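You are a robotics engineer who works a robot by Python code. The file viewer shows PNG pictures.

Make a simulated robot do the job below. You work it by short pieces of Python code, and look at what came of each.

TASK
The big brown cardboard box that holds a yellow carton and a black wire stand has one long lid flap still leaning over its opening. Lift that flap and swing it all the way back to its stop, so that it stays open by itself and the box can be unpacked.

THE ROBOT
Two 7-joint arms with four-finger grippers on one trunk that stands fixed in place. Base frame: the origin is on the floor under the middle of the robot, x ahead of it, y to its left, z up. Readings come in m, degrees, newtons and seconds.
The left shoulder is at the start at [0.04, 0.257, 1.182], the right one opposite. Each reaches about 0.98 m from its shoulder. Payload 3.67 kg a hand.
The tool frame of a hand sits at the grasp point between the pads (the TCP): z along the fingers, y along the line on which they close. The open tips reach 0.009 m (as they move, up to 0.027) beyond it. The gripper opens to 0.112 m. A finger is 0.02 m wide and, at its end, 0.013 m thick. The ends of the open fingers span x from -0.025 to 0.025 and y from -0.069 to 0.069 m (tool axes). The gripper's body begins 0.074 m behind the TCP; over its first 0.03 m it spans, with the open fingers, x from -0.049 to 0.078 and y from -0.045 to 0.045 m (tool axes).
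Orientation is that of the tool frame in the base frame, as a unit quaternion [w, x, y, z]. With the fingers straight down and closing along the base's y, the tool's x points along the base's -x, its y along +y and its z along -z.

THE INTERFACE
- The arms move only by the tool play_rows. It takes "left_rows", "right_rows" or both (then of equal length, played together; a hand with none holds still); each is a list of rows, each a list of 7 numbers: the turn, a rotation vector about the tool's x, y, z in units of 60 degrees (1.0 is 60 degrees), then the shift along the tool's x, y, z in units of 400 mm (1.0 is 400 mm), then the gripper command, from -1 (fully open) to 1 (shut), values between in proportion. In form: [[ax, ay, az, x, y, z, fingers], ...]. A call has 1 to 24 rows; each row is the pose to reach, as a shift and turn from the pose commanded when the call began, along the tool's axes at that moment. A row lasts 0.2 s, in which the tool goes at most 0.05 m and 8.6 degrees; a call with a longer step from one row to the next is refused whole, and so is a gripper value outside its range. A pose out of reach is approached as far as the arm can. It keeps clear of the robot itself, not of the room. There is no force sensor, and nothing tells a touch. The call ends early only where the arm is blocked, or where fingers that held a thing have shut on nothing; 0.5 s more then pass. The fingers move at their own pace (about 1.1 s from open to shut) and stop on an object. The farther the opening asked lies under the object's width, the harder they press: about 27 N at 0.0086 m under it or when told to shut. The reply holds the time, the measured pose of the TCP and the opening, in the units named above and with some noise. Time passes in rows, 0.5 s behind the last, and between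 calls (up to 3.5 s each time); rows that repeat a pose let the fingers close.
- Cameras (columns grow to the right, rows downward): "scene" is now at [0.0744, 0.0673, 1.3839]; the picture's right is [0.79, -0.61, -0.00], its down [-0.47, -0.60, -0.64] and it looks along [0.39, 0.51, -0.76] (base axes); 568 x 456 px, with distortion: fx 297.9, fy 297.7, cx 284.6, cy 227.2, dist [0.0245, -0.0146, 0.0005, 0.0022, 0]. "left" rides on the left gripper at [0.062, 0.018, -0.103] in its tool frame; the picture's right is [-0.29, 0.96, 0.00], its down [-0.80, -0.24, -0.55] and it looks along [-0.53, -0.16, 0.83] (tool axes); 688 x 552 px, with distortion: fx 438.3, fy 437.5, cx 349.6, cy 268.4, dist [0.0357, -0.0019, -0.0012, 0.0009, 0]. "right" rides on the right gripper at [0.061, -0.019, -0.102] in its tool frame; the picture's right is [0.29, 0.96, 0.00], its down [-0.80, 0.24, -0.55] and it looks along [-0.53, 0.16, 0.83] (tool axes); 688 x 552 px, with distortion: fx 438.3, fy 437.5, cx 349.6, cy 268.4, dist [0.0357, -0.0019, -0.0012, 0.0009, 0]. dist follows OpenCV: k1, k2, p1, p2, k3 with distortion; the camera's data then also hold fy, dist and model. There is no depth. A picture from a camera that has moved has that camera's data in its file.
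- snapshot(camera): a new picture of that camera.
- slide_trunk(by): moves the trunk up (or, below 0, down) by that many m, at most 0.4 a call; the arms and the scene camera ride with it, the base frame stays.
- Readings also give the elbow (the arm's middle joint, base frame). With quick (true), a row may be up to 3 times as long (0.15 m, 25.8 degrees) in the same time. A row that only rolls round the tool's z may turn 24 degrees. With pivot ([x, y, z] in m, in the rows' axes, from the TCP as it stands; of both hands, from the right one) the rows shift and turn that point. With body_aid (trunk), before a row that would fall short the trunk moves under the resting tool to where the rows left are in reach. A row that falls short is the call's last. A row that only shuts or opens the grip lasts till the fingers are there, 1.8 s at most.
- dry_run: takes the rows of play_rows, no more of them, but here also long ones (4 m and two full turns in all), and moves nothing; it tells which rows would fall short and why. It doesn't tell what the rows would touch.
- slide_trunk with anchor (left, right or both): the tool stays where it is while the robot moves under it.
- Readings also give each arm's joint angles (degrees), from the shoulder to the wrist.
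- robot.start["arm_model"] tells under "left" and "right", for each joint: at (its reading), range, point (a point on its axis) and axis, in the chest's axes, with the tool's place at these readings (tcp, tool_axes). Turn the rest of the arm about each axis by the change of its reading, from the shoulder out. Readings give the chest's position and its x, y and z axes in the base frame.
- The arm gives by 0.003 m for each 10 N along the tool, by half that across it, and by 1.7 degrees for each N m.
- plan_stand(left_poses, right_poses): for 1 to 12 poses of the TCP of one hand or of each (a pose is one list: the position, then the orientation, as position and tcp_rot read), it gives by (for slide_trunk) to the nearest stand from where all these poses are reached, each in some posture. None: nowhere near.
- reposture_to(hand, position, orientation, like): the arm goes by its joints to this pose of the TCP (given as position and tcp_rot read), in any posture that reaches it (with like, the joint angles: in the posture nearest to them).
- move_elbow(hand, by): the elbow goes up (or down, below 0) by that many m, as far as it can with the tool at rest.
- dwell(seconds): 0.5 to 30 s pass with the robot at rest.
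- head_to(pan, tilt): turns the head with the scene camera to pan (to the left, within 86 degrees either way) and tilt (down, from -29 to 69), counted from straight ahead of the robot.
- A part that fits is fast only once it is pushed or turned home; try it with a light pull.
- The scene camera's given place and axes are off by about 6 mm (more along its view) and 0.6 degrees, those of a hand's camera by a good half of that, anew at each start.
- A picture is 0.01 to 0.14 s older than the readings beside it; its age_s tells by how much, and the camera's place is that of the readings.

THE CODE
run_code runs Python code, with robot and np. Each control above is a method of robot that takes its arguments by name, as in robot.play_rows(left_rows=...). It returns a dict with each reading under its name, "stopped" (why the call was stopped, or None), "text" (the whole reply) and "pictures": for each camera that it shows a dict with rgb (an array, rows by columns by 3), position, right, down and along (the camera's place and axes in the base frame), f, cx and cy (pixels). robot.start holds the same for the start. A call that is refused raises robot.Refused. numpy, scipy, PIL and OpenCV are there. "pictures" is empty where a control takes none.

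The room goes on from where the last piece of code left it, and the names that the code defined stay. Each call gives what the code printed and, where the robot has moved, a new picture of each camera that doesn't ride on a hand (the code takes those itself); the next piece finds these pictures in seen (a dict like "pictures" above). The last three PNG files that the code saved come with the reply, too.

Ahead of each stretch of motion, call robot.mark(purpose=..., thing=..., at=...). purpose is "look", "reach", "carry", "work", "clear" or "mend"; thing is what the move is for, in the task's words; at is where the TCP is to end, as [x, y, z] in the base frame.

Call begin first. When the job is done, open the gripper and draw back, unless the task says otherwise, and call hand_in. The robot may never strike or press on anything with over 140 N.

Request:
begin()

```text
The code runs in /workdir/runs/start0.
clock: 0.0
left_position: [0.3051, 0.473, 0.7886]
left_tcp_rot: [-0.001, 0.0, 1.0, -0.001]
left_grip_width: 0.1119
left_joint angles: [-43.4, 47.5, 31.2, 130.1, 54.6, -94.4, 11.9]
left_elbow: [-0.0946, 0.5259, 1.0008]
right_position: [0.5762, 0.1123, 0.8903]
right_tcp_rot: [-0.001, -0.001, 1.0, -0.001]
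right_grip_width: 0.1119
right_joint angles: [73.8, 2.7, -77.9, 71.2, -109.1, 95.0, -114.1]
right_elbow: [0.3782, -0.2389, 1.09]
trunk travel left (down, up): [-0.302, 0.211]
chest position: [0.004, 0.0029, 1.1795]
chest axes: [[1.0, -0.0002, -0.0034], [0.0002, 1.0, -0.0023], [0.0034, 0.0023, 1.0]]
head pan, tilt: [52.3, 49.6]
at 0 s; pictures: scene
```

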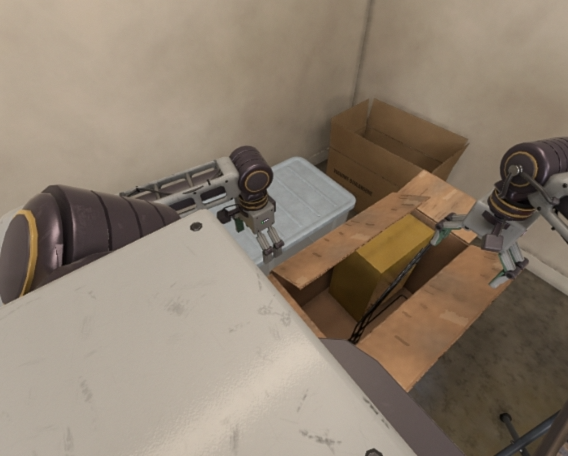

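```python
import numpy as np, cv2
from PIL import Image
print(robot.start.keys())
print(robot.start['text'])
print(robot.start['arm_model'])
P={}
for c in ['scene','left','right']:
    r=robot.snapshot(camera=c)
    p=r['pictures'][c]; P[c]=p
    print(c,{k:v for k,v in p.items() if k!='rgb'})
    im=Image.fromarray(p['rgb']); 
    im=im.resize((im.width*2,im.height*2),Image.LANCZOS); im.save(c+'0.png')
```

```text
dict_keys(['stopped', 'text', 'clock', 'left_position', 'left_tcp_rot', 'left_grip_width', 'left_joint angles', 'left_elbow', 'right_position', 'right_tcp_rot', 'right_grip_width', 'right_joint angles', 'right_elbow', 'trunk travel left (down, up)', 'chest position', 'chest axes', 'head pan, tilt', 'pictures', 'arm_model'])
clock: 0.0
left_position: [0.3051, 0.473, 0.7886]
left_tcp_rot: [-0.001, 0.0, 1.0, -0.001]
left_grip_width: 0.1119
left_joint angles: [-43.4, 47.5, 31.2, 130.1, 54.6, -94.4, 11.9]
left_elbow: [-0.0946, 0.5259, 1.0008]
right_position: [0.5762, 0.1123, 0.8903]
right_tcp_rot: [-0.001, -0.001, 1.0, -0.001]
right_grip_width: 0.1119
right_joint angles: [73.8, 2.7, -77.9, 71.2, -109.1, 95.0, -114.1]
right_elbow: [0.3782, -0.2389, 1.09]
trunk travel left (down, up): [-0.302, 0.211]
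chest position: [0.004, 0.0029, 1.1795]
chest axes: [[1.0, -0.0002, -0.0034], [0.0002, 1.0, -0.0023], [0.0034, 0.0023, 1.0]]
head pan, tilt: [52.3, 49.6]
{'left': {'at': [-43.38, 47.45, 31.22, 130.07, 54.65, -94.44, 11.91], 'range': [[-66.0, 170.0], [-23.0, 147.0], [-147.0, 147.0], [2.0, 144.0], [-164.0, 164.0], [-115.0, 115.0], [-172.0, 172.0]], 'point': [[0.0359, 0.1784, 0.0015], [0.0359, 0.2538, 0.0016], [-0.0128, 0.3316, -0.0502], [-0.0981, 0.5245, -0.181], [0.0336, 0.5237, -0.189], [0.2985, 0.4677, -0.1666], [0.2988, 0.4679, -0.2216]], 'axis': [[0.0, -1.0, -0.0023], [0.7292, 0.0016, -0.6843], [0.4627, -0.7378, 0.4914], [-0.0531, -0.5764, -0.8154], [-0.975, 0.2062, -0.0823], [-0.2066, -0.9784, -0.0045], [-0.0057, -0.0034, 1.0]], 'slides': [False, False, False, False, False, False, False], 'tcp': [0.2997, 0.4685, -0.3881], 'tool_axes': [[-1.0, 0.0002, -0.0057], [0.0002, 1.0, 0.0034], [0.0057, 0.0034, -1.0]]}, 'right': {'at': [73.83, 2.72, -77.89, 71.23, -109.08, 94.98, -114.06], 'range': [[-66.0, 170.0], [-23.0, 147.0], [-147.0, 147.0], [2.0, 144.0], [-164.0, 164.0], [-115.0, 115.0], [-172.0, 172.0]], 'point': [[0.0359, -0.1838, 0.0006], [0.0359, -0.2592, 0.0005], [0.1372, -0.2642, -0.0285], [0.3768, -0.2441, -0.09], [0.457, -0.1395, -0.0886], [0.5673, 0.1076, -0.0635], [0.5676, 0.1078, -0.1185]], 'axis': [[0.0, -1.0, -0.0023], [-0.2752, 0.0022, -0.9614], [0.9603, -0.0468, -0.275], [0.2595, -0.2117, 0.9423], [0.4059, 0.9092, 0.0925], [-0.913, 0.4079, -0.0039], [0.0059, 0.0036, -1.0]], 'slides': [False, False, False, False, False, False, False], 'tcp': [0.5686, 0.1084, -0.2849], 'tool_axes': [[-1.0, 0.0002, -0.0059], [0.0002, 1.0, 0.0036], [0.0059, 0.0036, -1.0]]}}
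scene {'position': array([0.0744, 0.0673, 1.3839]), 'right': array([ 0.7912, -0.6116, -0.0013]), 'down': array([-0.4681, -0.6042, -0.6449]), 'along': array([ 0.3936,  0.5108, -0.7643]), 'f': 297.9, 'cx': 284.6, 'cy': 227.2, 'fy': 297.7, 'dist': array([ 0.0245, -0.0146,  0.0005,  0.0022,  0.    ]), 'model': 'radial', 'age_s': 0.056}
left {'position': array([0.245 , 0.4918, 0.8886]), 'right': array([ 0.288 ,  0.9577, -0.0014]), 'down': array([ 0.7982, -0.2392,  0.5527]), 'along': array([ 0.529 , -0.1603, -0.8333]), 'f': 438.3, 'cx': 349.6, 'cy': 268.4, 'fy': 437.5, 'dist': array([ 0.0357, -0.0019, -0.0012,  0.0009,  0.    ]), 'model': 'radial', 'age_s': 0.025}
right {'position': array([0.5129, 0.0953, 0.9945]), 'right': array([-0.2876,  0.9577, -0.    ]), 'down': array([0.7965, 0.2391, 0.5554]), 'along': array([ 0.5319,  0.1597, -0.8316]), 'f': 438.3, 'cx': 349.6, 'cy': 268.4, 'fy': 437.5, 'dist': array([ 0.0357, -0.0019, -0.0012,  0.0009,  0.    ]), 'model': 'radial', 'age_s': 0.04}
at 0 s; pictures: scene0.png, left0.png, right0.png
```

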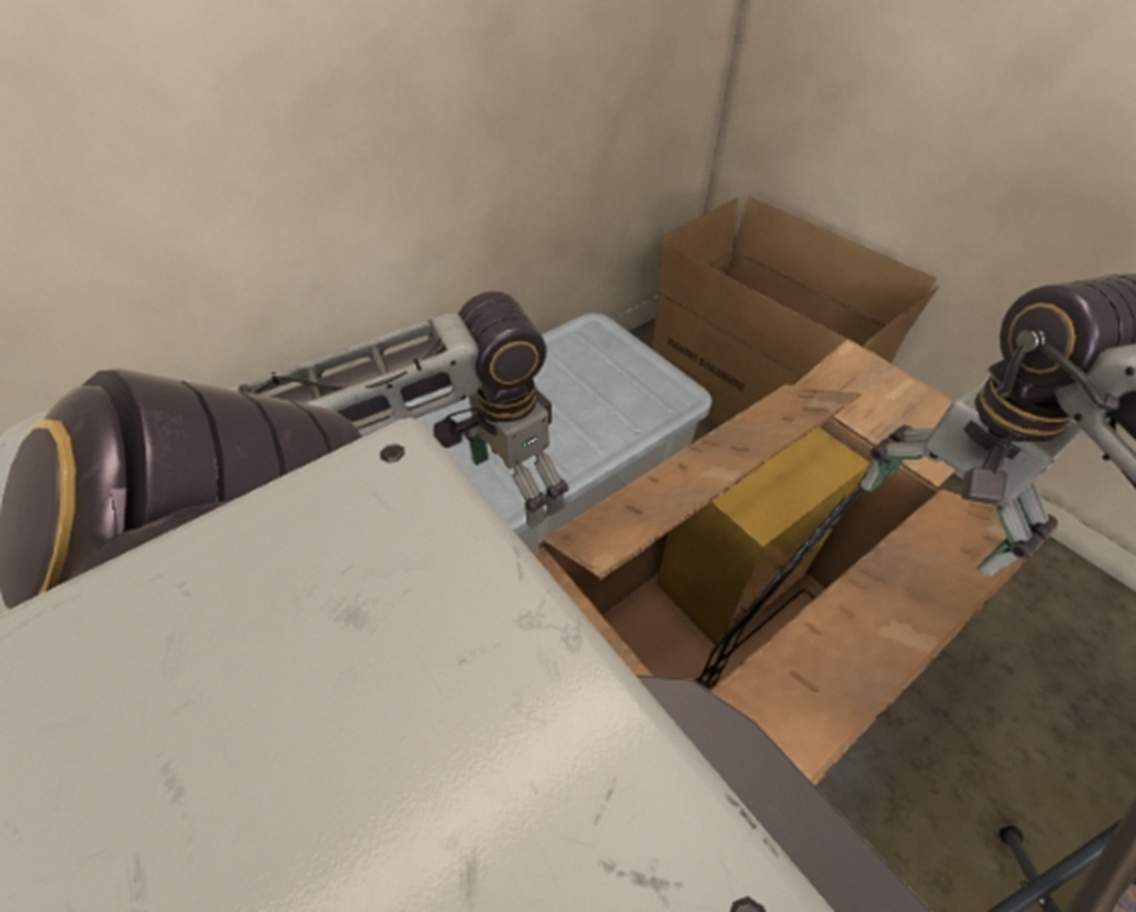

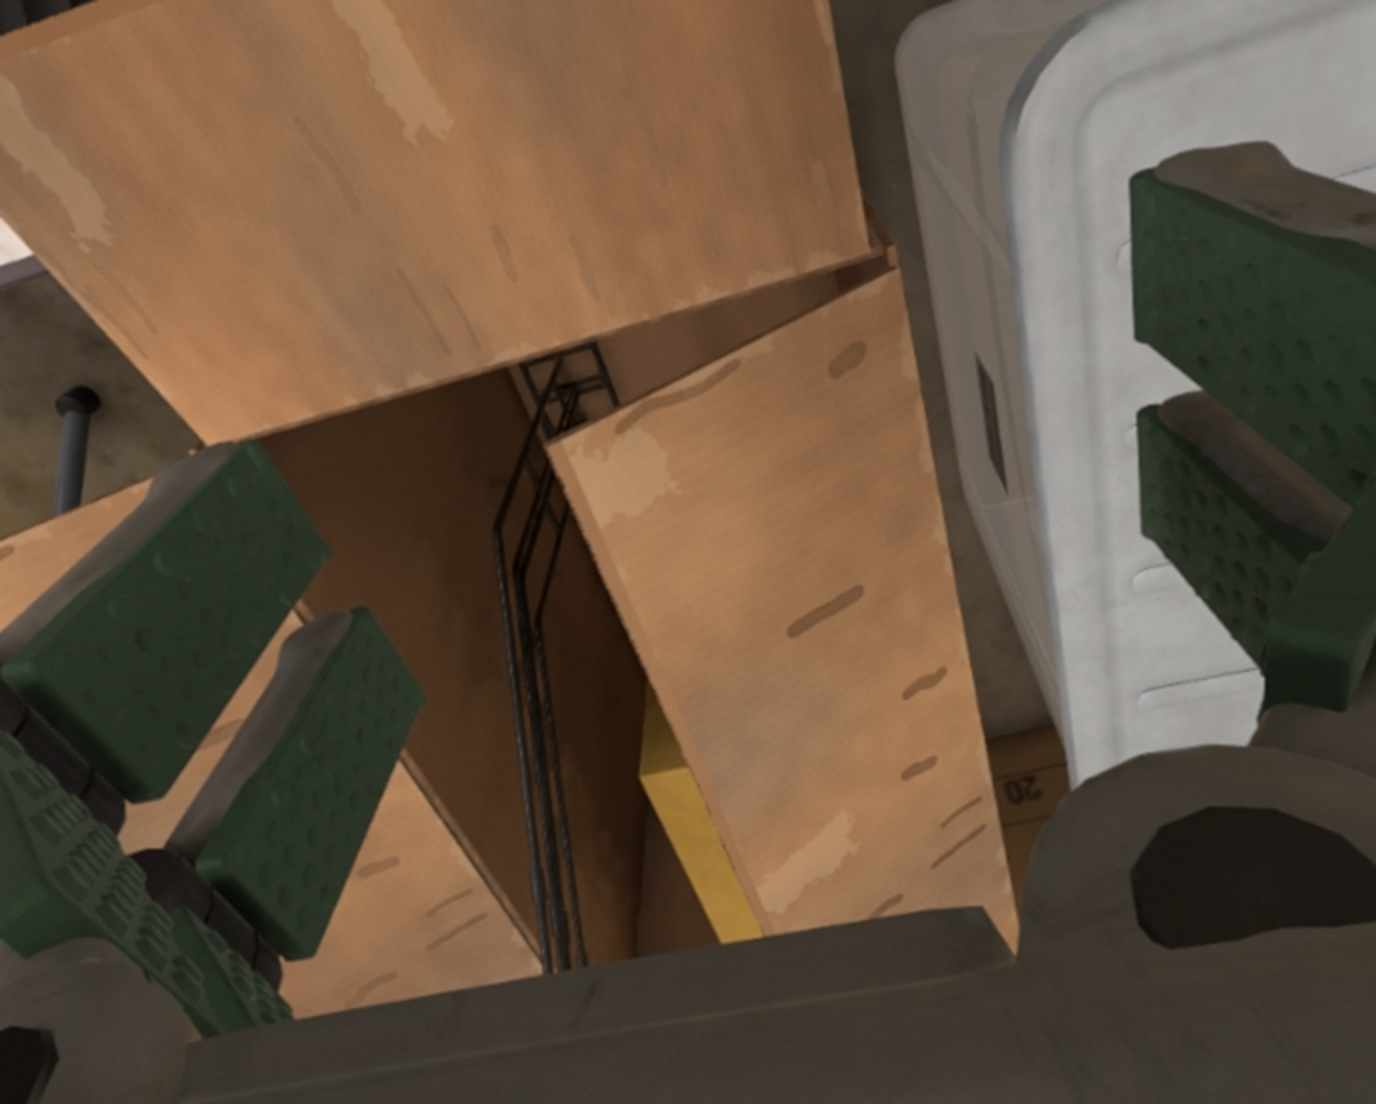

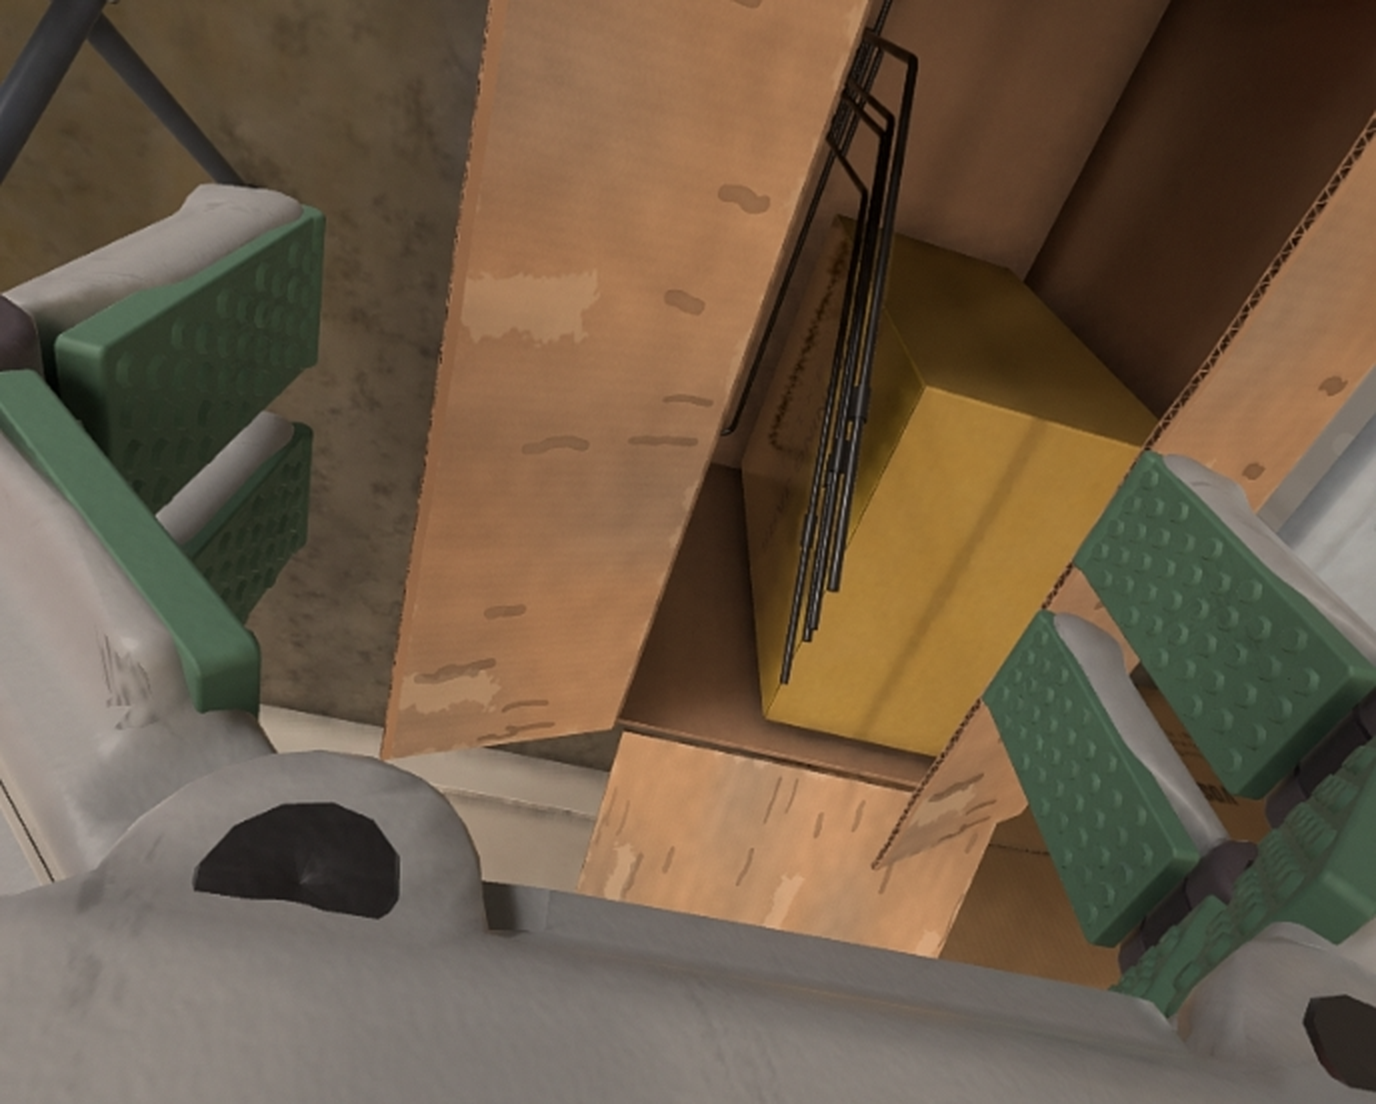

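```python
from scipy.spatial.transform import Rotation as R
def K(p): return np.array([[p['f'],0,p['cx']],[0,p['fy'],p['cy']],[0,0,1.]])
def ray(p,uv):
    n=cv2.undistortPoints(np.array([[uv]],float),K(p),np.array(p['dist']))[0,0]
    d=n[0]*p['right']+n[1]*p['down']+p['along']; return np.array(p['position']),d/np.linalg.norm(d)
def proj(p,X):
    X=np.atleast_2d(X)-p['position']; Y=X@np.array([p['right'],p['down'],p['along']]).T
    return cv2.projectPoints(Y,np.zeros(3),np.zeros(3),K(p),np.array(p['dist']))[0][:,0]
def tri(obs):
    A=np.zeros((3,3));b=np.zeros(3);rs=[]
    for p,uv in obs:
        o,d=ray(p,uv);M=np.eye(3)-np.outer(d,d);A+=M;b+=M@o;rs.append((o,M))
    X=np.linalg.solve(A,b);return X.round(4),[round(float(np.linalg.norm(M@(X-o))),4) for o,M in rs]
def onz(p,uv,z):
    o,d=ray(p,uv);return (o+d*(z-o[2])/d[2]).round(4)
def crop(p,x0,y0,x1,y1,s,name,step=20):
    im=cv2.resize(p['rgb'][y0:y1,x0:x1],None,fx=s,fy=s,interpolation=cv2.INTER_CUBIC)
    for x in range((x0//step+1)*step,x1,step):
        X=int((x-x0+.5)*s);cv2.line(im,(X,0),(X,10),(0,255,255),1);cv2.putText(im,str(x),(X-12,22),0,.4,(0,255,255),1)
    for y in range((y0//step+1)*step,y1,step):
        Y=int((y-y0+.5)*s);cv2.line(im,(0,Y),(10,Y),(0,255,255),1);cv2.putText(im,str(y),(12,Y+4),0,.4,(0,255,255),1)
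    Image.fromarray(im).save(name)
h=lambda u,v:((u+.5)/2-.5,(v+.5)/2-.5)
S,L,Rr=P['scene'],P['left'],P['right']
print('near tip',tri([(S,h(602,577)),(L,h(548,443))]))
print('near hinge',tri([(S,h(545,541)),(L,h(897,268))]))
print('far tip',tri([(S,h(860,397)),(Rr,h(876,866))]))
print('carton',tri([(S,h(761,548)),(Rr,h(926,388)),(L,h(641,773))]))
print('carton far',tri([(S,h(871,463)),(Rr,h(766,717))]))
print('right hinge far',tri([(S,h(940,490)),(Rr,h(618,727))]))
crop(S,250,150,520,400,5,'s.png')
```

```text
near tip (array([0.3821, 0.3866, 0.5758]), [0.0007, 0.0007])
near hinge (array([0.3876, 0.5442, 0.4735]), [0.0019, 0.0019])
far tip (array([0.9981, 0.3739, 0.598 ]), [0.0034, 0.0034])
carton (array([0.6995, 0.3082, 0.4529]), [0.0068, 0.0022, 0.0047])
carton far (array([1.0039, 0.3   , 0.4691]), [0.0017, 0.0017])
right hinge far (array([1.0185, 0.1789, 0.4989]), [0.003, 0.003])
at 0 s; pictures: s.png
```

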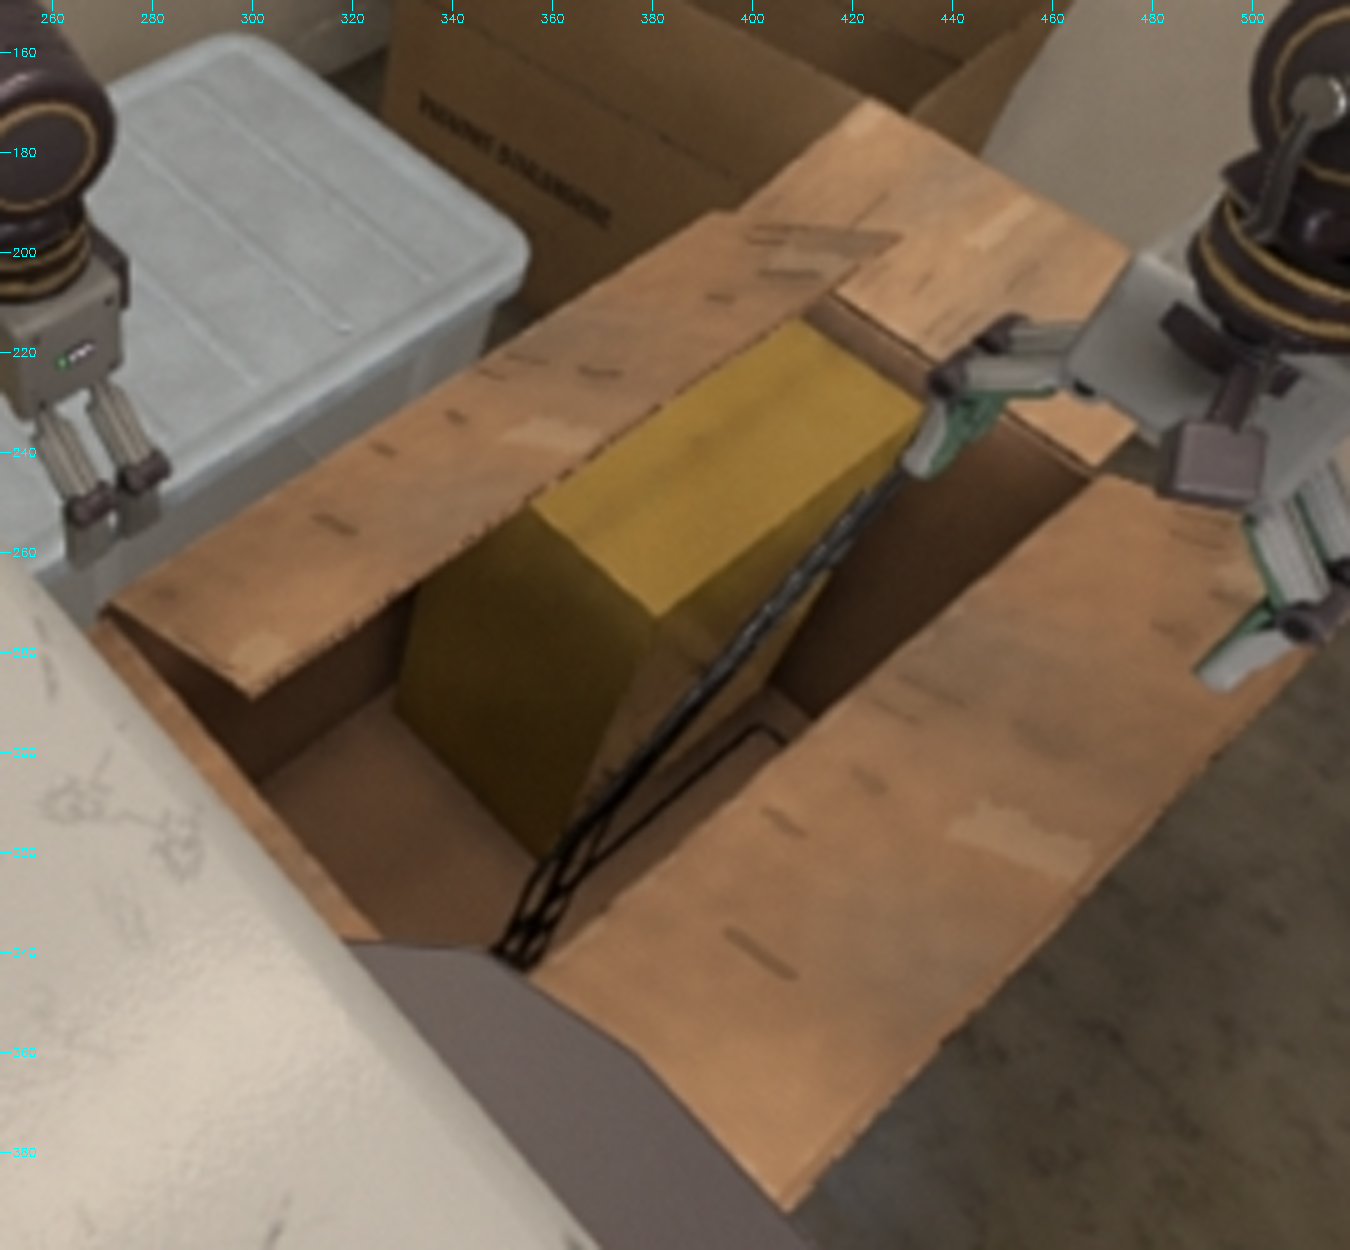

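```python
c5=lambda u,v:(250+(u+.5)/5-.5,150+(v+.5)/5-.5)
print('mark1 flap',tri([(S,c5(333,523)),(L,h(826,611)),(Rr,h(1332,385))]), tri([(S,c5(333,523)),(L,h(826,611))]))
print('mark2 flap',tri([(S,c5(383,450)),(L,h(924,683))]))
print('mark3 flap',tri([(S,c5(457,417)),(L,h(919,768))]))
print('mark0 flap',tri([(S,c5(167,594)),(L,h(847,359))]))
print('near tip',tri([(S,c5(252,697)),(L,h(548,443))]))
print('near hinge',tri([(S,c5(108,603)),(L,h(897,268))]))
print('far tip',tri([(S,c5(902,236)),(Rr,h(876,866))]))
print('far hinge',onz(S,c5(712,212),0.48),onz(S,c5(712,212),0.49))
print('right flap mark',tri([(S,c5(783,822)),(Rr,h(744,198))]),tri([(S,c5(868,779)),(Rr,h(684,301))]))
print('right flap patch corner',tri([(S,c5(1065,878)),(Rr,h(464,276))]))
for z in (0.5,0.55,0.6,0.62): print(z,'right flap near tip',onz(S,c5(788,1210),z),'far tip',onz(Rr,h(383,757),z))
print('right near hinge',onz(L,h(196,450),0.48))
for z in (0.3,0.35,0.4,0.45,0.5): print(z,'tub edge', onz(S,c5(528,255),z),onz(S,c5(200,480),z),onz(L,h(1005,150),z),onz(L,h(1070,780),z))
print('tub groove end',tri([(S,c5(350,328)),(L,h(1138,697))]),tri([(S,c5(258,386)),(L,h(1132,580))]),tri([(S,c5(258,386)),(L,h(1138,697))]))
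crop(L,230,80,600,480,3,'l.png')
crop(Rr,330,0,688,480,3,'r.png')
```

```text
mark1 flap (array([0.5744, 0.4884, 0.5017]), [0.0301, 0.0218, 0.0442]) (array([0.5249, 0.4716, 0.5382]), [0.0034, 0.0034])
mark2 flap (array([0.6121, 0.5118, 0.5126]), [0.0044, 0.0044])
mark3 flap (array([0.6721, 0.4973, 0.5207]), [0.0046, 0.0046])
mark0 flap (array([0.4108, 0.5112, 0.5054]), [0.0022, 0.0022])
near tip (array([0.3805, 0.3866, 0.5754]), [0.0023, 0.0023])
near hinge (array([0.3838, 0.5432, 0.4806]), [0.0032, 0.0032])
far tip (array([1.0136, 0.3815, 0.5883]), [0.0012, 0.0012])
far hinge [1.0355 0.5432 0.48  ] [1.0249 0.5379 0.49  ]
right flap mark (array([0.613 , 0.1499, 0.498 ]), [0.0003, 0.0003]) (array([0.6739, 0.1345, 0.5051]), [0.0002, 0.0002])
right flap patch corner (array([0.6739, 0.0252, 0.5605]), [0.0029, 0.0029])
0.5 right flap near tip [0.4378 0.0137 0.5   ] far tip [1.1085 0.0062 0.5   ]
0.55 right flap near tip [0.4173 0.0168 0.55  ] far tip [1.0482 0.0152 0.55  ]
0.6 right flap near tip [0.3967 0.0198 0.6   ] far tip [0.988  0.0242 0.6   ]
0.62 right flap near tip [0.3885 0.021  0.62  ] far tip [0.9639 0.0278 0.62  ]
right near hinge [0.3771 0.1778 0.48  ]
0.3 tub edge [1.0283 0.7114 0.3   ] [0.5838 0.6916 0.3   ] [0.3979 0.6414 0.3   ] [0.9954 0.6426 0.3   ]
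0.35 tub edge [0.9843 0.6817 0.35  ] [0.5603 0.6628 0.35  ] [0.3849 0.6287 0.35  ] [0.9317 0.6298 0.35  ]
0.4 tub edge [0.9403 0.6519 0.4   ] [0.5368 0.634  0.4   ] [0.3719 0.616  0.4   ] [0.8679 0.617  0.4   ]
0.45 tub edge [0.8963 0.6222 0.45  ] [0.5133 0.6052 0.45  ] [0.3589 0.6033 0.45  ] [0.8042 0.6041 0.45  ]
0.5 tub edge [0.8523 0.5925 0.5   ] [0.4898 0.5764 0.5   ] [0.346  0.5906 0.5   ] [0.7404 0.5913 0.5   ]
tub groove end (array([0.6975, 0.6398, 0.4778]), [0.0037, 0.0037]) (array([0.5969, 0.6368, 0.4815]), [0.0052, 0.0052]) (array([0.5339, 0.575 , 0.6091]), [0.0211, 0.0211])
at 0 s; pictures: l.png, r.png
```

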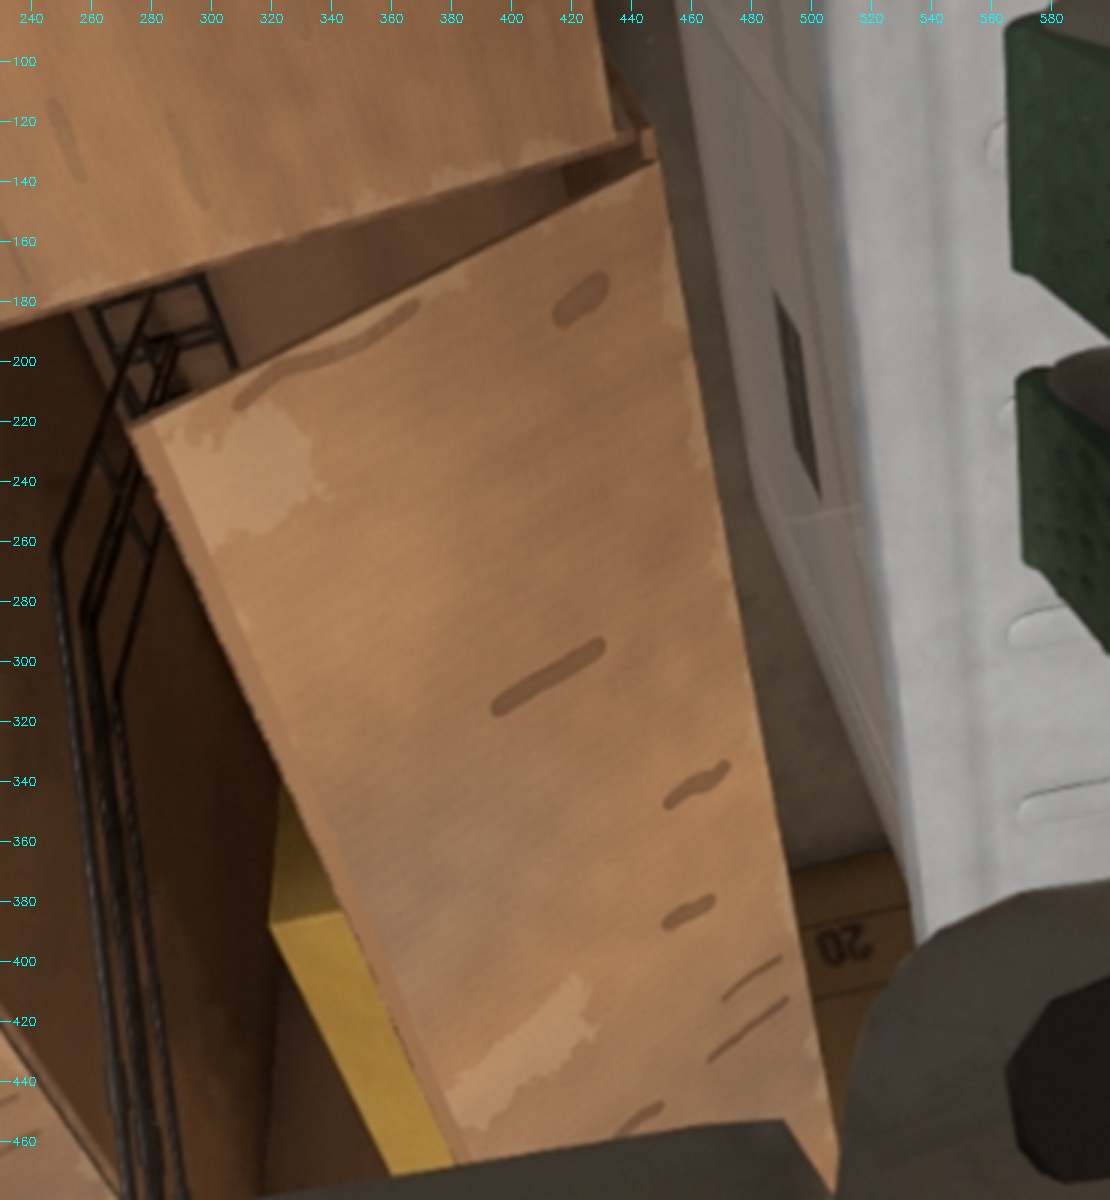

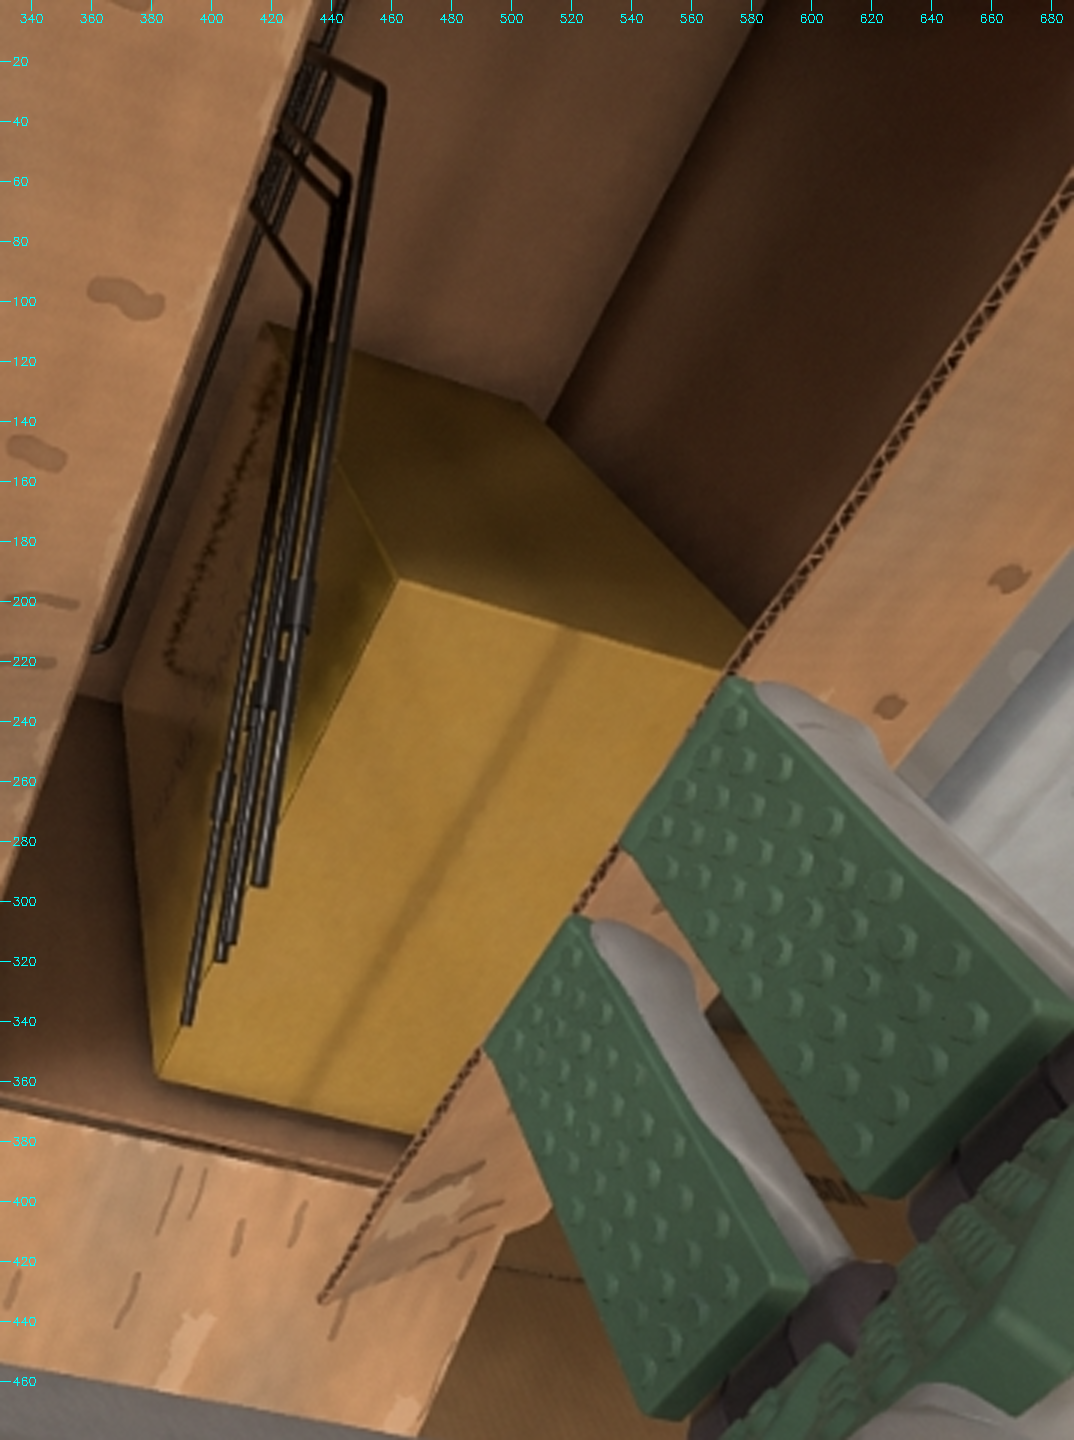

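```python
from scipy.optimize import least_squares
print('wire corner',tri([(L,h(497,527)),(Rr,h(913,57))]))
print('wire end',tri([(S,c5(862,495)),(Rr,h(833,590))]))
l3=lambda u,v:(230+(u+.5)/3-.5,80+(v+.5)/3-.5)
r3=lambda u,v:(330+(u+.5)/3-.5,(v+.5)/3-.5)
def adj(p,d):
    q=dict(p);M=R.from_rotvec(d[3:]).as_matrix()
    q['position']=p['position']+d[:3]
    for k in('right','down','along'):q[k]=M@p[k]
    return q
def model(b):
    x0,y0,z0,yaw,Lx,W,fl,th,thr,thn,thf,fs=b
    ex=np.array([np.cos(yaw),np.sin(yaw),0]);ey=np.array([-np.sin(yaw),np.cos(yaw),0]);ez=np.array([0,0,1.]);O=np.array([x0,y0,z0])
    m={'hn':O,'hf':O+Lx*ex,'rn':O-W*ey,'rf':O+Lx*ex-W*ey}
    er=-np.cos(th)*ey+np.sin(th)*ez;m['tn']=m['hn']+fl*er;m['tf']=m['hf']+fl*er
    er=np.cos(thr)*ey+np.sin(thr)*ez;m['rtn']=m['rn']+fl*er;m['rtf']=m['rf']+fl*er
    er=np.cos(thn)*ex+np.sin(thn)*ez;m['nl0']=m['hn']-.008*ey-.006*ex;m['nr0']=m['rn']+.008*ey-.006*ex;m['nl']=m['nl0']+fs*er;m['nr']=m['nr0']+fs*er
    er=-np.cos(thf)*ex+np.sin(thf)*ez;m['fl0']=m['hf']-.008*ey+.006*ex;m['fr0']=m['rf']+.008*ey+.006*ex;m['fl']=m['fl0']+fs*er;m['fr']=m['fr0']+fs*er
    return m
pts=[(0,'tn',c5(252,697)),(1,'tn',l3(130,428)),(0,'hn',c5(108,603)),(1,'hn',l3(660,161)),(0,'tf',c5(902,236)),(2,'tf',r3(321,1302)),(0,'hf',c5(712,212)),
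(0,'rf',c5(1100,476)),(2,'rf',h(618,727)),(0,'rtn',c5(788,1210)),(2,'rtf',h(383,757)),(0,'fl',c5(868,100)),(1,'nl0',l3(614,135)),(1,'nr0',h(206,445)),(2,'fr0',h(624,733))]
lns=[(1,'tn','tf',l3(456,1163)),(1,'tn','tf',l3(289,790)),(1,'hn','hf',l3(838,1165)),(1,'hn','hf',l3(762,720)),(2,'tn','tf',r3(1070,182)),(2,'tn','tf',r3(735,668)),
(2,'rtn','rtf',h(490,2)),(2,'rn','rf',h(868,5)),(1,'nl0','nl',h(828,2)),(1,'nr0','nr',h(2,220)),(1,'nl','nr',h(2,36)),(1,'nl','nr',h(130,1)),(0,'fl','fr',c5(1128,250)),(2,'fr0','fr',h(579,888)),(2,'fl0','fl',h(940,956))]
cams=[S,L,Rr]
def lres(p,A,B,uv):
    o,d=ray(p,uv);n=np.cross(A-o,B-o);n/=np.linalg.norm(n);return p['f']*(n@d)
def res(v):
    m=model(v[:12]);cs=[adj(c,v[12+6*i:18+6*i]) for i,c in enumerate(cams)];r=[]
    for i,k,uv in pts:r+=list((proj(cs[i],m[k])[0]-uv)/1.2)
    for i,a,b,uv in lns:r.append(lres(cs[i],m[a],m[b],uv)/1.2)
    for i in range(len(cams)):
        s=1 if i==0 else .6
        r+=list(v[12+6*i:15+6*i]/(.004*s))+list(v[15+6*i:18+6*i]/(np.radians(.4)*s))
    return np.array(r)
v0=np.r_[.384,.543,.485,0,.63,.365,.185,np.radians([31,153,150,150]),.185,np.zeros(18)]
sol=least_squares(res,v0,x_scale=.01);v=sol.x
print(v[:7].round(4),np.degrees(v[[3,7,8,9,10]]).round(1),v[11].round(3));print(v[12:].reshape(3,6).round(4));print(sol.fun.round(1))
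print(np.sqrt(np.diag(np.linalg.inv(sol.jac.T@sol.jac)))[:12].round(4))
M0=model(v[:12]);print({k:x.round(3) for k,x in M0.items()})
```

```text
wire corner (array([0.534 , 0.246 , 0.3476]), [0.0035, 0.0035])
wire end (array([0.7757, 0.251 , 0.5997]), [0.0027, 0.0027])
[0.3833 0.5389 0.4932 0.0036 0.6376 0.358  0.1782] [  0.2  30.1 154.  170.6 167.2] 0.175
[[-0.0051 -0.0014 -0.0004  0.0077  0.0011 -0.0052]
 [ 0.0024 -0.0009  0.0008 -0.0043 -0.0022  0.0007]
 [-0.0006  0.0014 -0.0006  0.0004  0.0018  0.0028]]
[ 3.  -1.4 -0.9 -0.3  2.2 -0.8 -2.2 -2.2  0.2 -0.9 -0.3  0.  -0.4 -0.4
  0.1 -1.5 -0.2 -1.1 -3.5  4.2  0.2  1.3 -1.7 -0.4  2.1  1.8  0.3  2.
  0.6 -0.7  0.6  0.5 -0.2 -2.1 -0.4  0.6  0.4 -0.3 -1.6 -0.2  1.3 -1.4
 -0.2 -0.4  0.3 -1.3 -0.4 -0.1  1.1  0.2 -0.7  1.  -0.4  0.3 -1.  -0.5
  0.2 -0.2  0.6 -0.3  0.1  0.4  0.7]
[0.0027 0.003  0.0048 0.003  0.005  0.0032 0.0019 0.0094 0.0141 0.0213
 0.0264 0.0021]
{'hn': array([0.383, 0.539, 0.493]), 'hf': array([1.021, 0.541, 0.493]), 'rn': array([0.385, 0.181, 0.493]), 'rf': array([1.022, 0.183, 0.493]), 'tn': array([0.384, 0.385, 0.583]), 'tf': array([1.021, 0.387, 0.583]), 'rtn': array([0.385, 0.021, 0.571]), 'rtf': array([1.023, 0.023, 0.571]), 'nl0': array([0.377, 0.531, 0.493]), 'nr0': array([0.379, 0.189, 0.493]), 'nl': array([0.205, 0.53 , 0.522]), 'nr': array([0.206, 0.188, 0.522]), 'fl0': array([1.027, 0.533, 0.493]), 'fr0': array([1.028, 0.191, 0.493]), 'fl': array([1.197, 0.534, 0.532]), 'fr': array([1.199, 0.192, 0.532])}
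at 0 s; pictures: none, as the robot has not moved
```

```python
HY,HZ,FL=0.539,0.490,0.180
er=lambda a:np.array([0,-np.cos(np.radians(a)),np.sin(np.radians(a))])
en=lambda a:np.array([0,np.sin(np.radians(a)),np.cos(np.radians(a))])
def Rt(a): return R.from_matrix(np.array([[-1,0,0],en(a),-er(a)]).T)
W=0.045;G=1-2*W/0.112;TIP=0.025
def pose(th,al,r=0.15,off=0.,x=0.46):
    C=np.array([x,HY,HZ])+r*er(th)+off*en(th)
    return C-Rt(al).apply([0,-W/2,TIP]),Rt(al)
def q2R(q): return R.from_quat([q[1],q[2],q[3],q[0]])
cmd=(np.array(robot.start['left_position']),q2R(robot.start['left_tcp_rot']))
def mkrows(poses,gs,base=None):
    p0,R0=base or cmd
    if np.isscalar(gs):gs=[gs]*len(poses)
    return [[float(x) for x in np.r_[np.degrees((R0.inv()*Q).as_rotvec())/60,R0.inv().apply(p-p0)/.4,g]] for (p,Q),g in zip(poses,gs)]
for x in (0.45,0.48):
    ps=[pose(30,47,.215,-.028,x),pose(30,47,.15,-.028,x)]+[pose(t,a,.15,0,x) for t,a in[(60,62),(90,78),(120,88),(150,92),(160,92),(170,92),(178,92)]]
    print([p.round(3).tolist() for p,_ in ps])
    print(robot.dry_run(left_rows=mkrows(ps,G))['text'])
r=robot.snapshot(camera='left');print(r['text'],r.keys())
```

```text
[[0.45, 0.338, 0.607], [0.45, 0.395, 0.574], [0.45, 0.472, 0.653], [0.45, 0.556, 0.669], [0.45, 0.636, 0.646], [0.45, 0.692, 0.589], [0.45, 0.703, 0.566], [0.45, 0.71, 0.54], [0.45, 0.712, 0.519]]
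left hand would fall short: row 9 (row 9: the arm is stretched; short by 0.005 m and 0.0 degrees; the last pose is in reach with the trunk moved by -0.15 m; with body_aid the robot looks for a place from which the rows are in reach)
[[0.48, 0.338, 0.607], [0.48, 0.395, 0.574], [0.48, 0.472, 0.653], [0.48, 0.556, 0.669], [0.48, 0.636, 0.646], [0.48, 0.692, 0.589], [0.48, 0.703, 0.566], [0.48, 0.71, 0.54], [0.48, 0.712, 0.519]]
left hand would fall short: row 8, 9 (row 8: the arm is stretched; short by 0.01 m and 0.0 degrees; the last pose is in reach with the trunk moved by -0.15 m; with body_aid the robot looks for a place from which the rows are in reach)
taken dict_keys(['stopped', 'text', 'taken', 'pictures'])
at 0 s; pictures: scene
```

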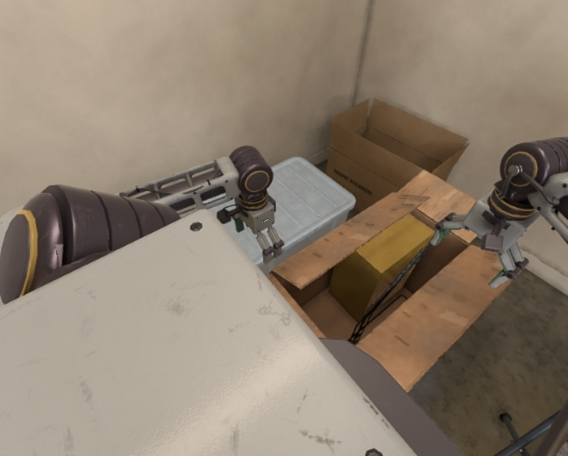

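```python
log=[]
def play(poses,gs,**kw):
    global cmd
    r=robot.play_rows(left_rows=mkrows(poses,gs),**kw)
    cmd=poses[-1]
    p=np.array(r['left_position']);Q=q2R(r['left_tcp_rot'])
    e=p-cmd[0];a=np.degrees((Q*cmd[1].inv()).as_rotvec())
    log.append((cmd,r))
    print('stopped',r['stopped'],'pos',p,'err mm',(e*1000).round(1),'rot err',a.round(2),'grip',r['left_grip_width'])
    return r
def steps(poses):
    ps=[cmd]+poses
    return [(round(float(np.linalg.norm(b[0]-a[0])),3),round(float(np.degrees((a[1].inv()*b[1]).magnitude())),1)) for a,b in zip(ps,ps[1:])]
X=0.45
p0=cmd[0];p2=pose(30,47,.215,-.028,X)[0];p1=np.array([.43,.335,.69])
N=11;ps=[];gs=[]
for i in range(1,N+1):
    t=i/N;s=.5*t+.5*(3*t*t-2*t**3)
    ps.append(((1-s)**2*p0+2*s*(1-s)*p1+s*s*p2,Rt(90-43*s)));gs.append(-1+(G+1)*min(1,i/6))
print(steps(ps));print(robot.dry_run(left_rows=mkrows(ps,gs))['text'])
robot.mark(purpose='reach',thing='long lid flap of the big brown cardboard box',at=p2.tolist())
r=play(ps,gs);print(r['text'])
def look(name,th=None,s=2):
    p=robot.snapshot(camera='left')['pictures']['left']
    im=cv2.resize(p['rgb'],None,fx=s,fy=s,interpolation=cv2.INTER_CUBIC)
    if th is not None:
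        pts=[np.array([x,HY,HZ])+rr*er(th) for x in np.arange(.384,1.02,.02) for rr in(0,FL)]+[np.array([.384,HY,HZ])+rr*er(th) for rr in np.arange(0,FL,.02)]
        for Xp in pts:
            if (Xp-p['position'])@p['along']>.02:
                u=(proj(p,Xp)[0]+.5)*s
                if abs(u).max()<3000:cv2.circle(im,(int(u[0]),int(u[1])),3,(0,255,255),-1)
    Image.fromarray(im).save(name);return p
L1=look('l1.png',30.5)
```

```text
[(0.024, 2.6), (0.03, 3.3), (0.034, 4.0), (0.035, 4.5), (0.033, 4.8), (0.03, 4.9), (0.027, 4.8), (0.022, 4.5), (0.018, 4.0), (0.014, 3.3), (0.01, 2.5)]
every row is in reach
stopped None pos [0.4499 0.3368 0.6073] err mm [-0.1 -1.4  0.4] rot err [-0.18  0.11  0.04] grip 0.0447
clock: 3.3
left_position: [0.4499, 0.3368, 0.6073]
left_tcp_rot: [-0.001, 0.0, 0.931, 0.365]
left_grip_width: 0.0447
left_joint angles: [13.0, 30.0, -45.2, 89.4, -2.9, -105.6, 37.2]
left_elbow: [0.1321, 0.4115, 0.8803]
right_position: [0.5762, 0.1122, 0.89]
right_tcp_rot: [-0.001, -0.001, 1.0, -0.001]
right_grip_width: 0.1119
right_joint angles: [73.9, 2.6, -78.0, 71.3, -109.1, 95.1, -113.9]
right_elbow: [0.3805, -0.241, 1.0906]
left joints allow a turn about the tool's z of: [240.0, -160.0]
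trunk travel left (down, up): [-0.302, 0.211]
chest position: [0.005, 0.0029, 1.1813]
chest axes: [[1.0, 0.0, -0.0044], [0.0, 1.0, -0.0013], [0.0044, 0.0013, 1.0]]
head pan, tilt: [52.3, 49.6]
at 3 s; pictures: scene, l1.png
```

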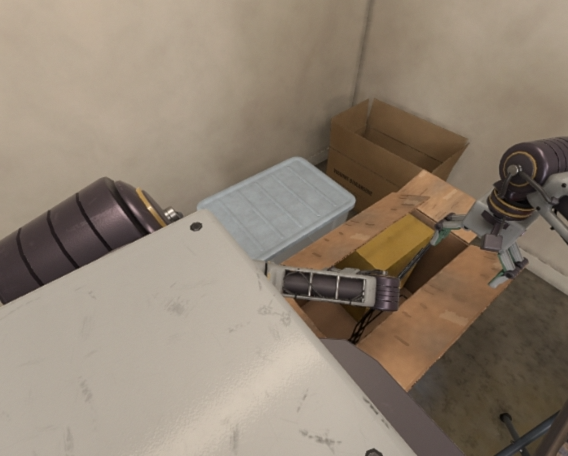

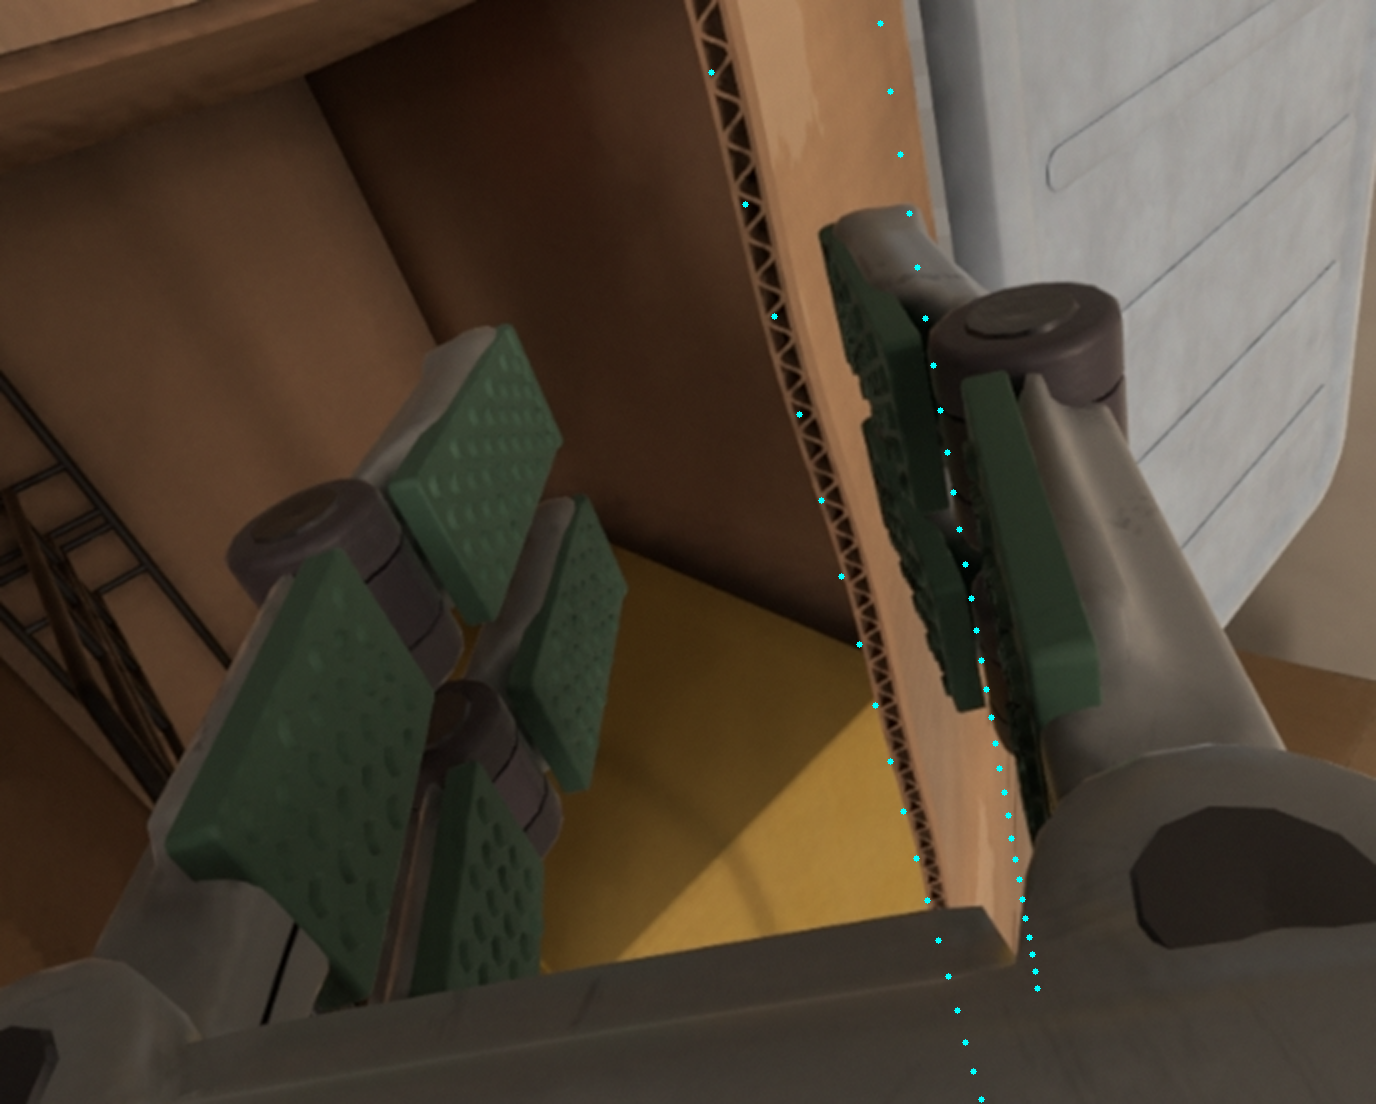

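```python
pm=np.array(r['left_position']);Qm=q2R(r['left_tcp_rot'])
for uv,xx in [((512,326),.025),((562,440),.005),((584,497),-.005),((627,590),-.025),((821,232),.025)]:
    o,d=ray(L1,h(*uv));o=Qm.inv().apply(o-pm);d=Qm.inv().apply(d)
    print((o+d*(xx-o[0])/d[0]).round(4),(o+d*(-W/2-o[1])/d[1]).round(4))
def triyz(obs):
    A=[];b=[]
    for p,uv in obs:
        o,d=ray(p,uv);n=np.array([-d[2],d[1]]);n/=np.linalg.norm(n);A.append(n);b.append(n@o[1:])
    x=np.linalg.lstsq(np.array(A),np.array(b),rcond=None)[0];return x.round(4),(np.array(A)@x-b).round(4)
print('edge outer',triyz([(L,l3(130,428)),(L,l3(289,790)),(L1,h(724,2)),(L1,h(836,480))]))
print('hinge outer',triyz([(L,l3(660,161)),(L,l3(762,720)),(L1,h(901,2)),(L1,h(935,235))]))
```

```text
[ 0.025  -0.0204  0.0252] [ 0.0231 -0.0225  0.0317]
[ 0.005  -0.0204  0.0254] [ 0.0021 -0.0225  0.032 ]
[-0.005  -0.0202  0.0233] [-0.0088 -0.0225  0.0305]
[-0.025  -0.0196  0.0228] [-0.0313 -0.0225  0.0319]
[0.025  0.0267 0.0256] [ 0.2851 -0.0225 -0.8794]
edge outer (array([0.3878, 0.5832]), array([-0.0004,  0.0004, -0.0003,  0.0003]))
hinge outer (array([0.5437, 0.4958]), array([ 0.0009, -0.0009,  0.0002, -0.0002]))
at 3 s; pictures: none, as the robot has not moved
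```

```python
HY,HZ,FL=0.540,0.490,0.179
RC=0.148
ps=[pose(30,47,rr,-.027,X) for rr in (.2,.18,.16,RC)]
robot.mark(purpose='reach',thing='free edge of the long lid flap',at=ps[-1][0].tolist())
r=play(ps,G)
L2=look('l2.png',30)
ok=r['stopped'] is None and np.linalg.norm(np.array(r['left_position'])-cmd[0])<.003
al=lambda t:float(np.interp(t,[20,30,60,90,110,125,140,180],[47,49,62,77,85,89,91,91]))
if ok:
    ths=[23,27,32,38,44,50,56,62,68,74,80,86,92,98,103,108]
    ps=[pose(t,al(t),RC,0,X) for t in ths];print(steps(ps))
    robot.mark(purpose='work',thing='long lid flap',at=ps[-1][0].tolist())
    r=play(ps,G);print(r['text'])
    L3=look('l3.png',108)
```

```text
stopped None pos [0.4502 0.3966 0.5741] err mm [ 0.2 -1.1 -0.1] rot err [-0.18  0.06  0.15] grip 0.0447
[(0.009, 0.6), (0.011, 0.8), (0.013, 1.5), (0.016, 2.6), (0.016, 2.6), (0.016, 2.6), (0.017, 2.6), (0.017, 2.7), (0.017, 3.0), (0.017, 3.0), (0.017, 3.0), (0.017, 3.0), (0.017, 2.8), (0.017, 2.4), (0.014, 2.0), (0.014, 2.0)]
stopped None pos [0.4481 0.6052 0.6593] err mm [-1.9 -0.4  1.4] rot err [ 0.04 -0.34 -0.02] grip 0.0447
clock: 8.2
left_position: [0.4481, 0.6052, 0.6593]
left_tcp_rot: [0.003, 0.0, 0.999, 0.051]
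left_grip_width: 0.0447
left_joint angles: [-3.9, 58.6, -8.3, 85.3, 52.8, -76.1, 1.8]
left_elbow: [0.0607, 0.5516, 0.9919]
right_position: [0.5763, 0.1123, 0.8899]
right_tcp_rot: [-0.001, -0.001, 1.0, -0.001]
right_grip_width: 0.1119
right_joint angles: [73.8, 2.9, -77.9, 71.5, -109.1, 95.0, -114.0]
right_elbow: [0.3806, -0.2437, 1.0889]
left joints allow a turn about the tool's z of: [180.0, -250.0]
trunk travel left (down, up): [-0.302, 0.211]
chest position: [0.0051, 0.0036, 1.1808]
chest axes: [[1.0, 0.0, -0.0043], [0.0, 1.0, -0.0028], [0.0043, 0.0028, 1.0]]
head pan, tilt: [52.3, 49.6]
at 8 s; pictures: scene, l2.png, l3.png
```

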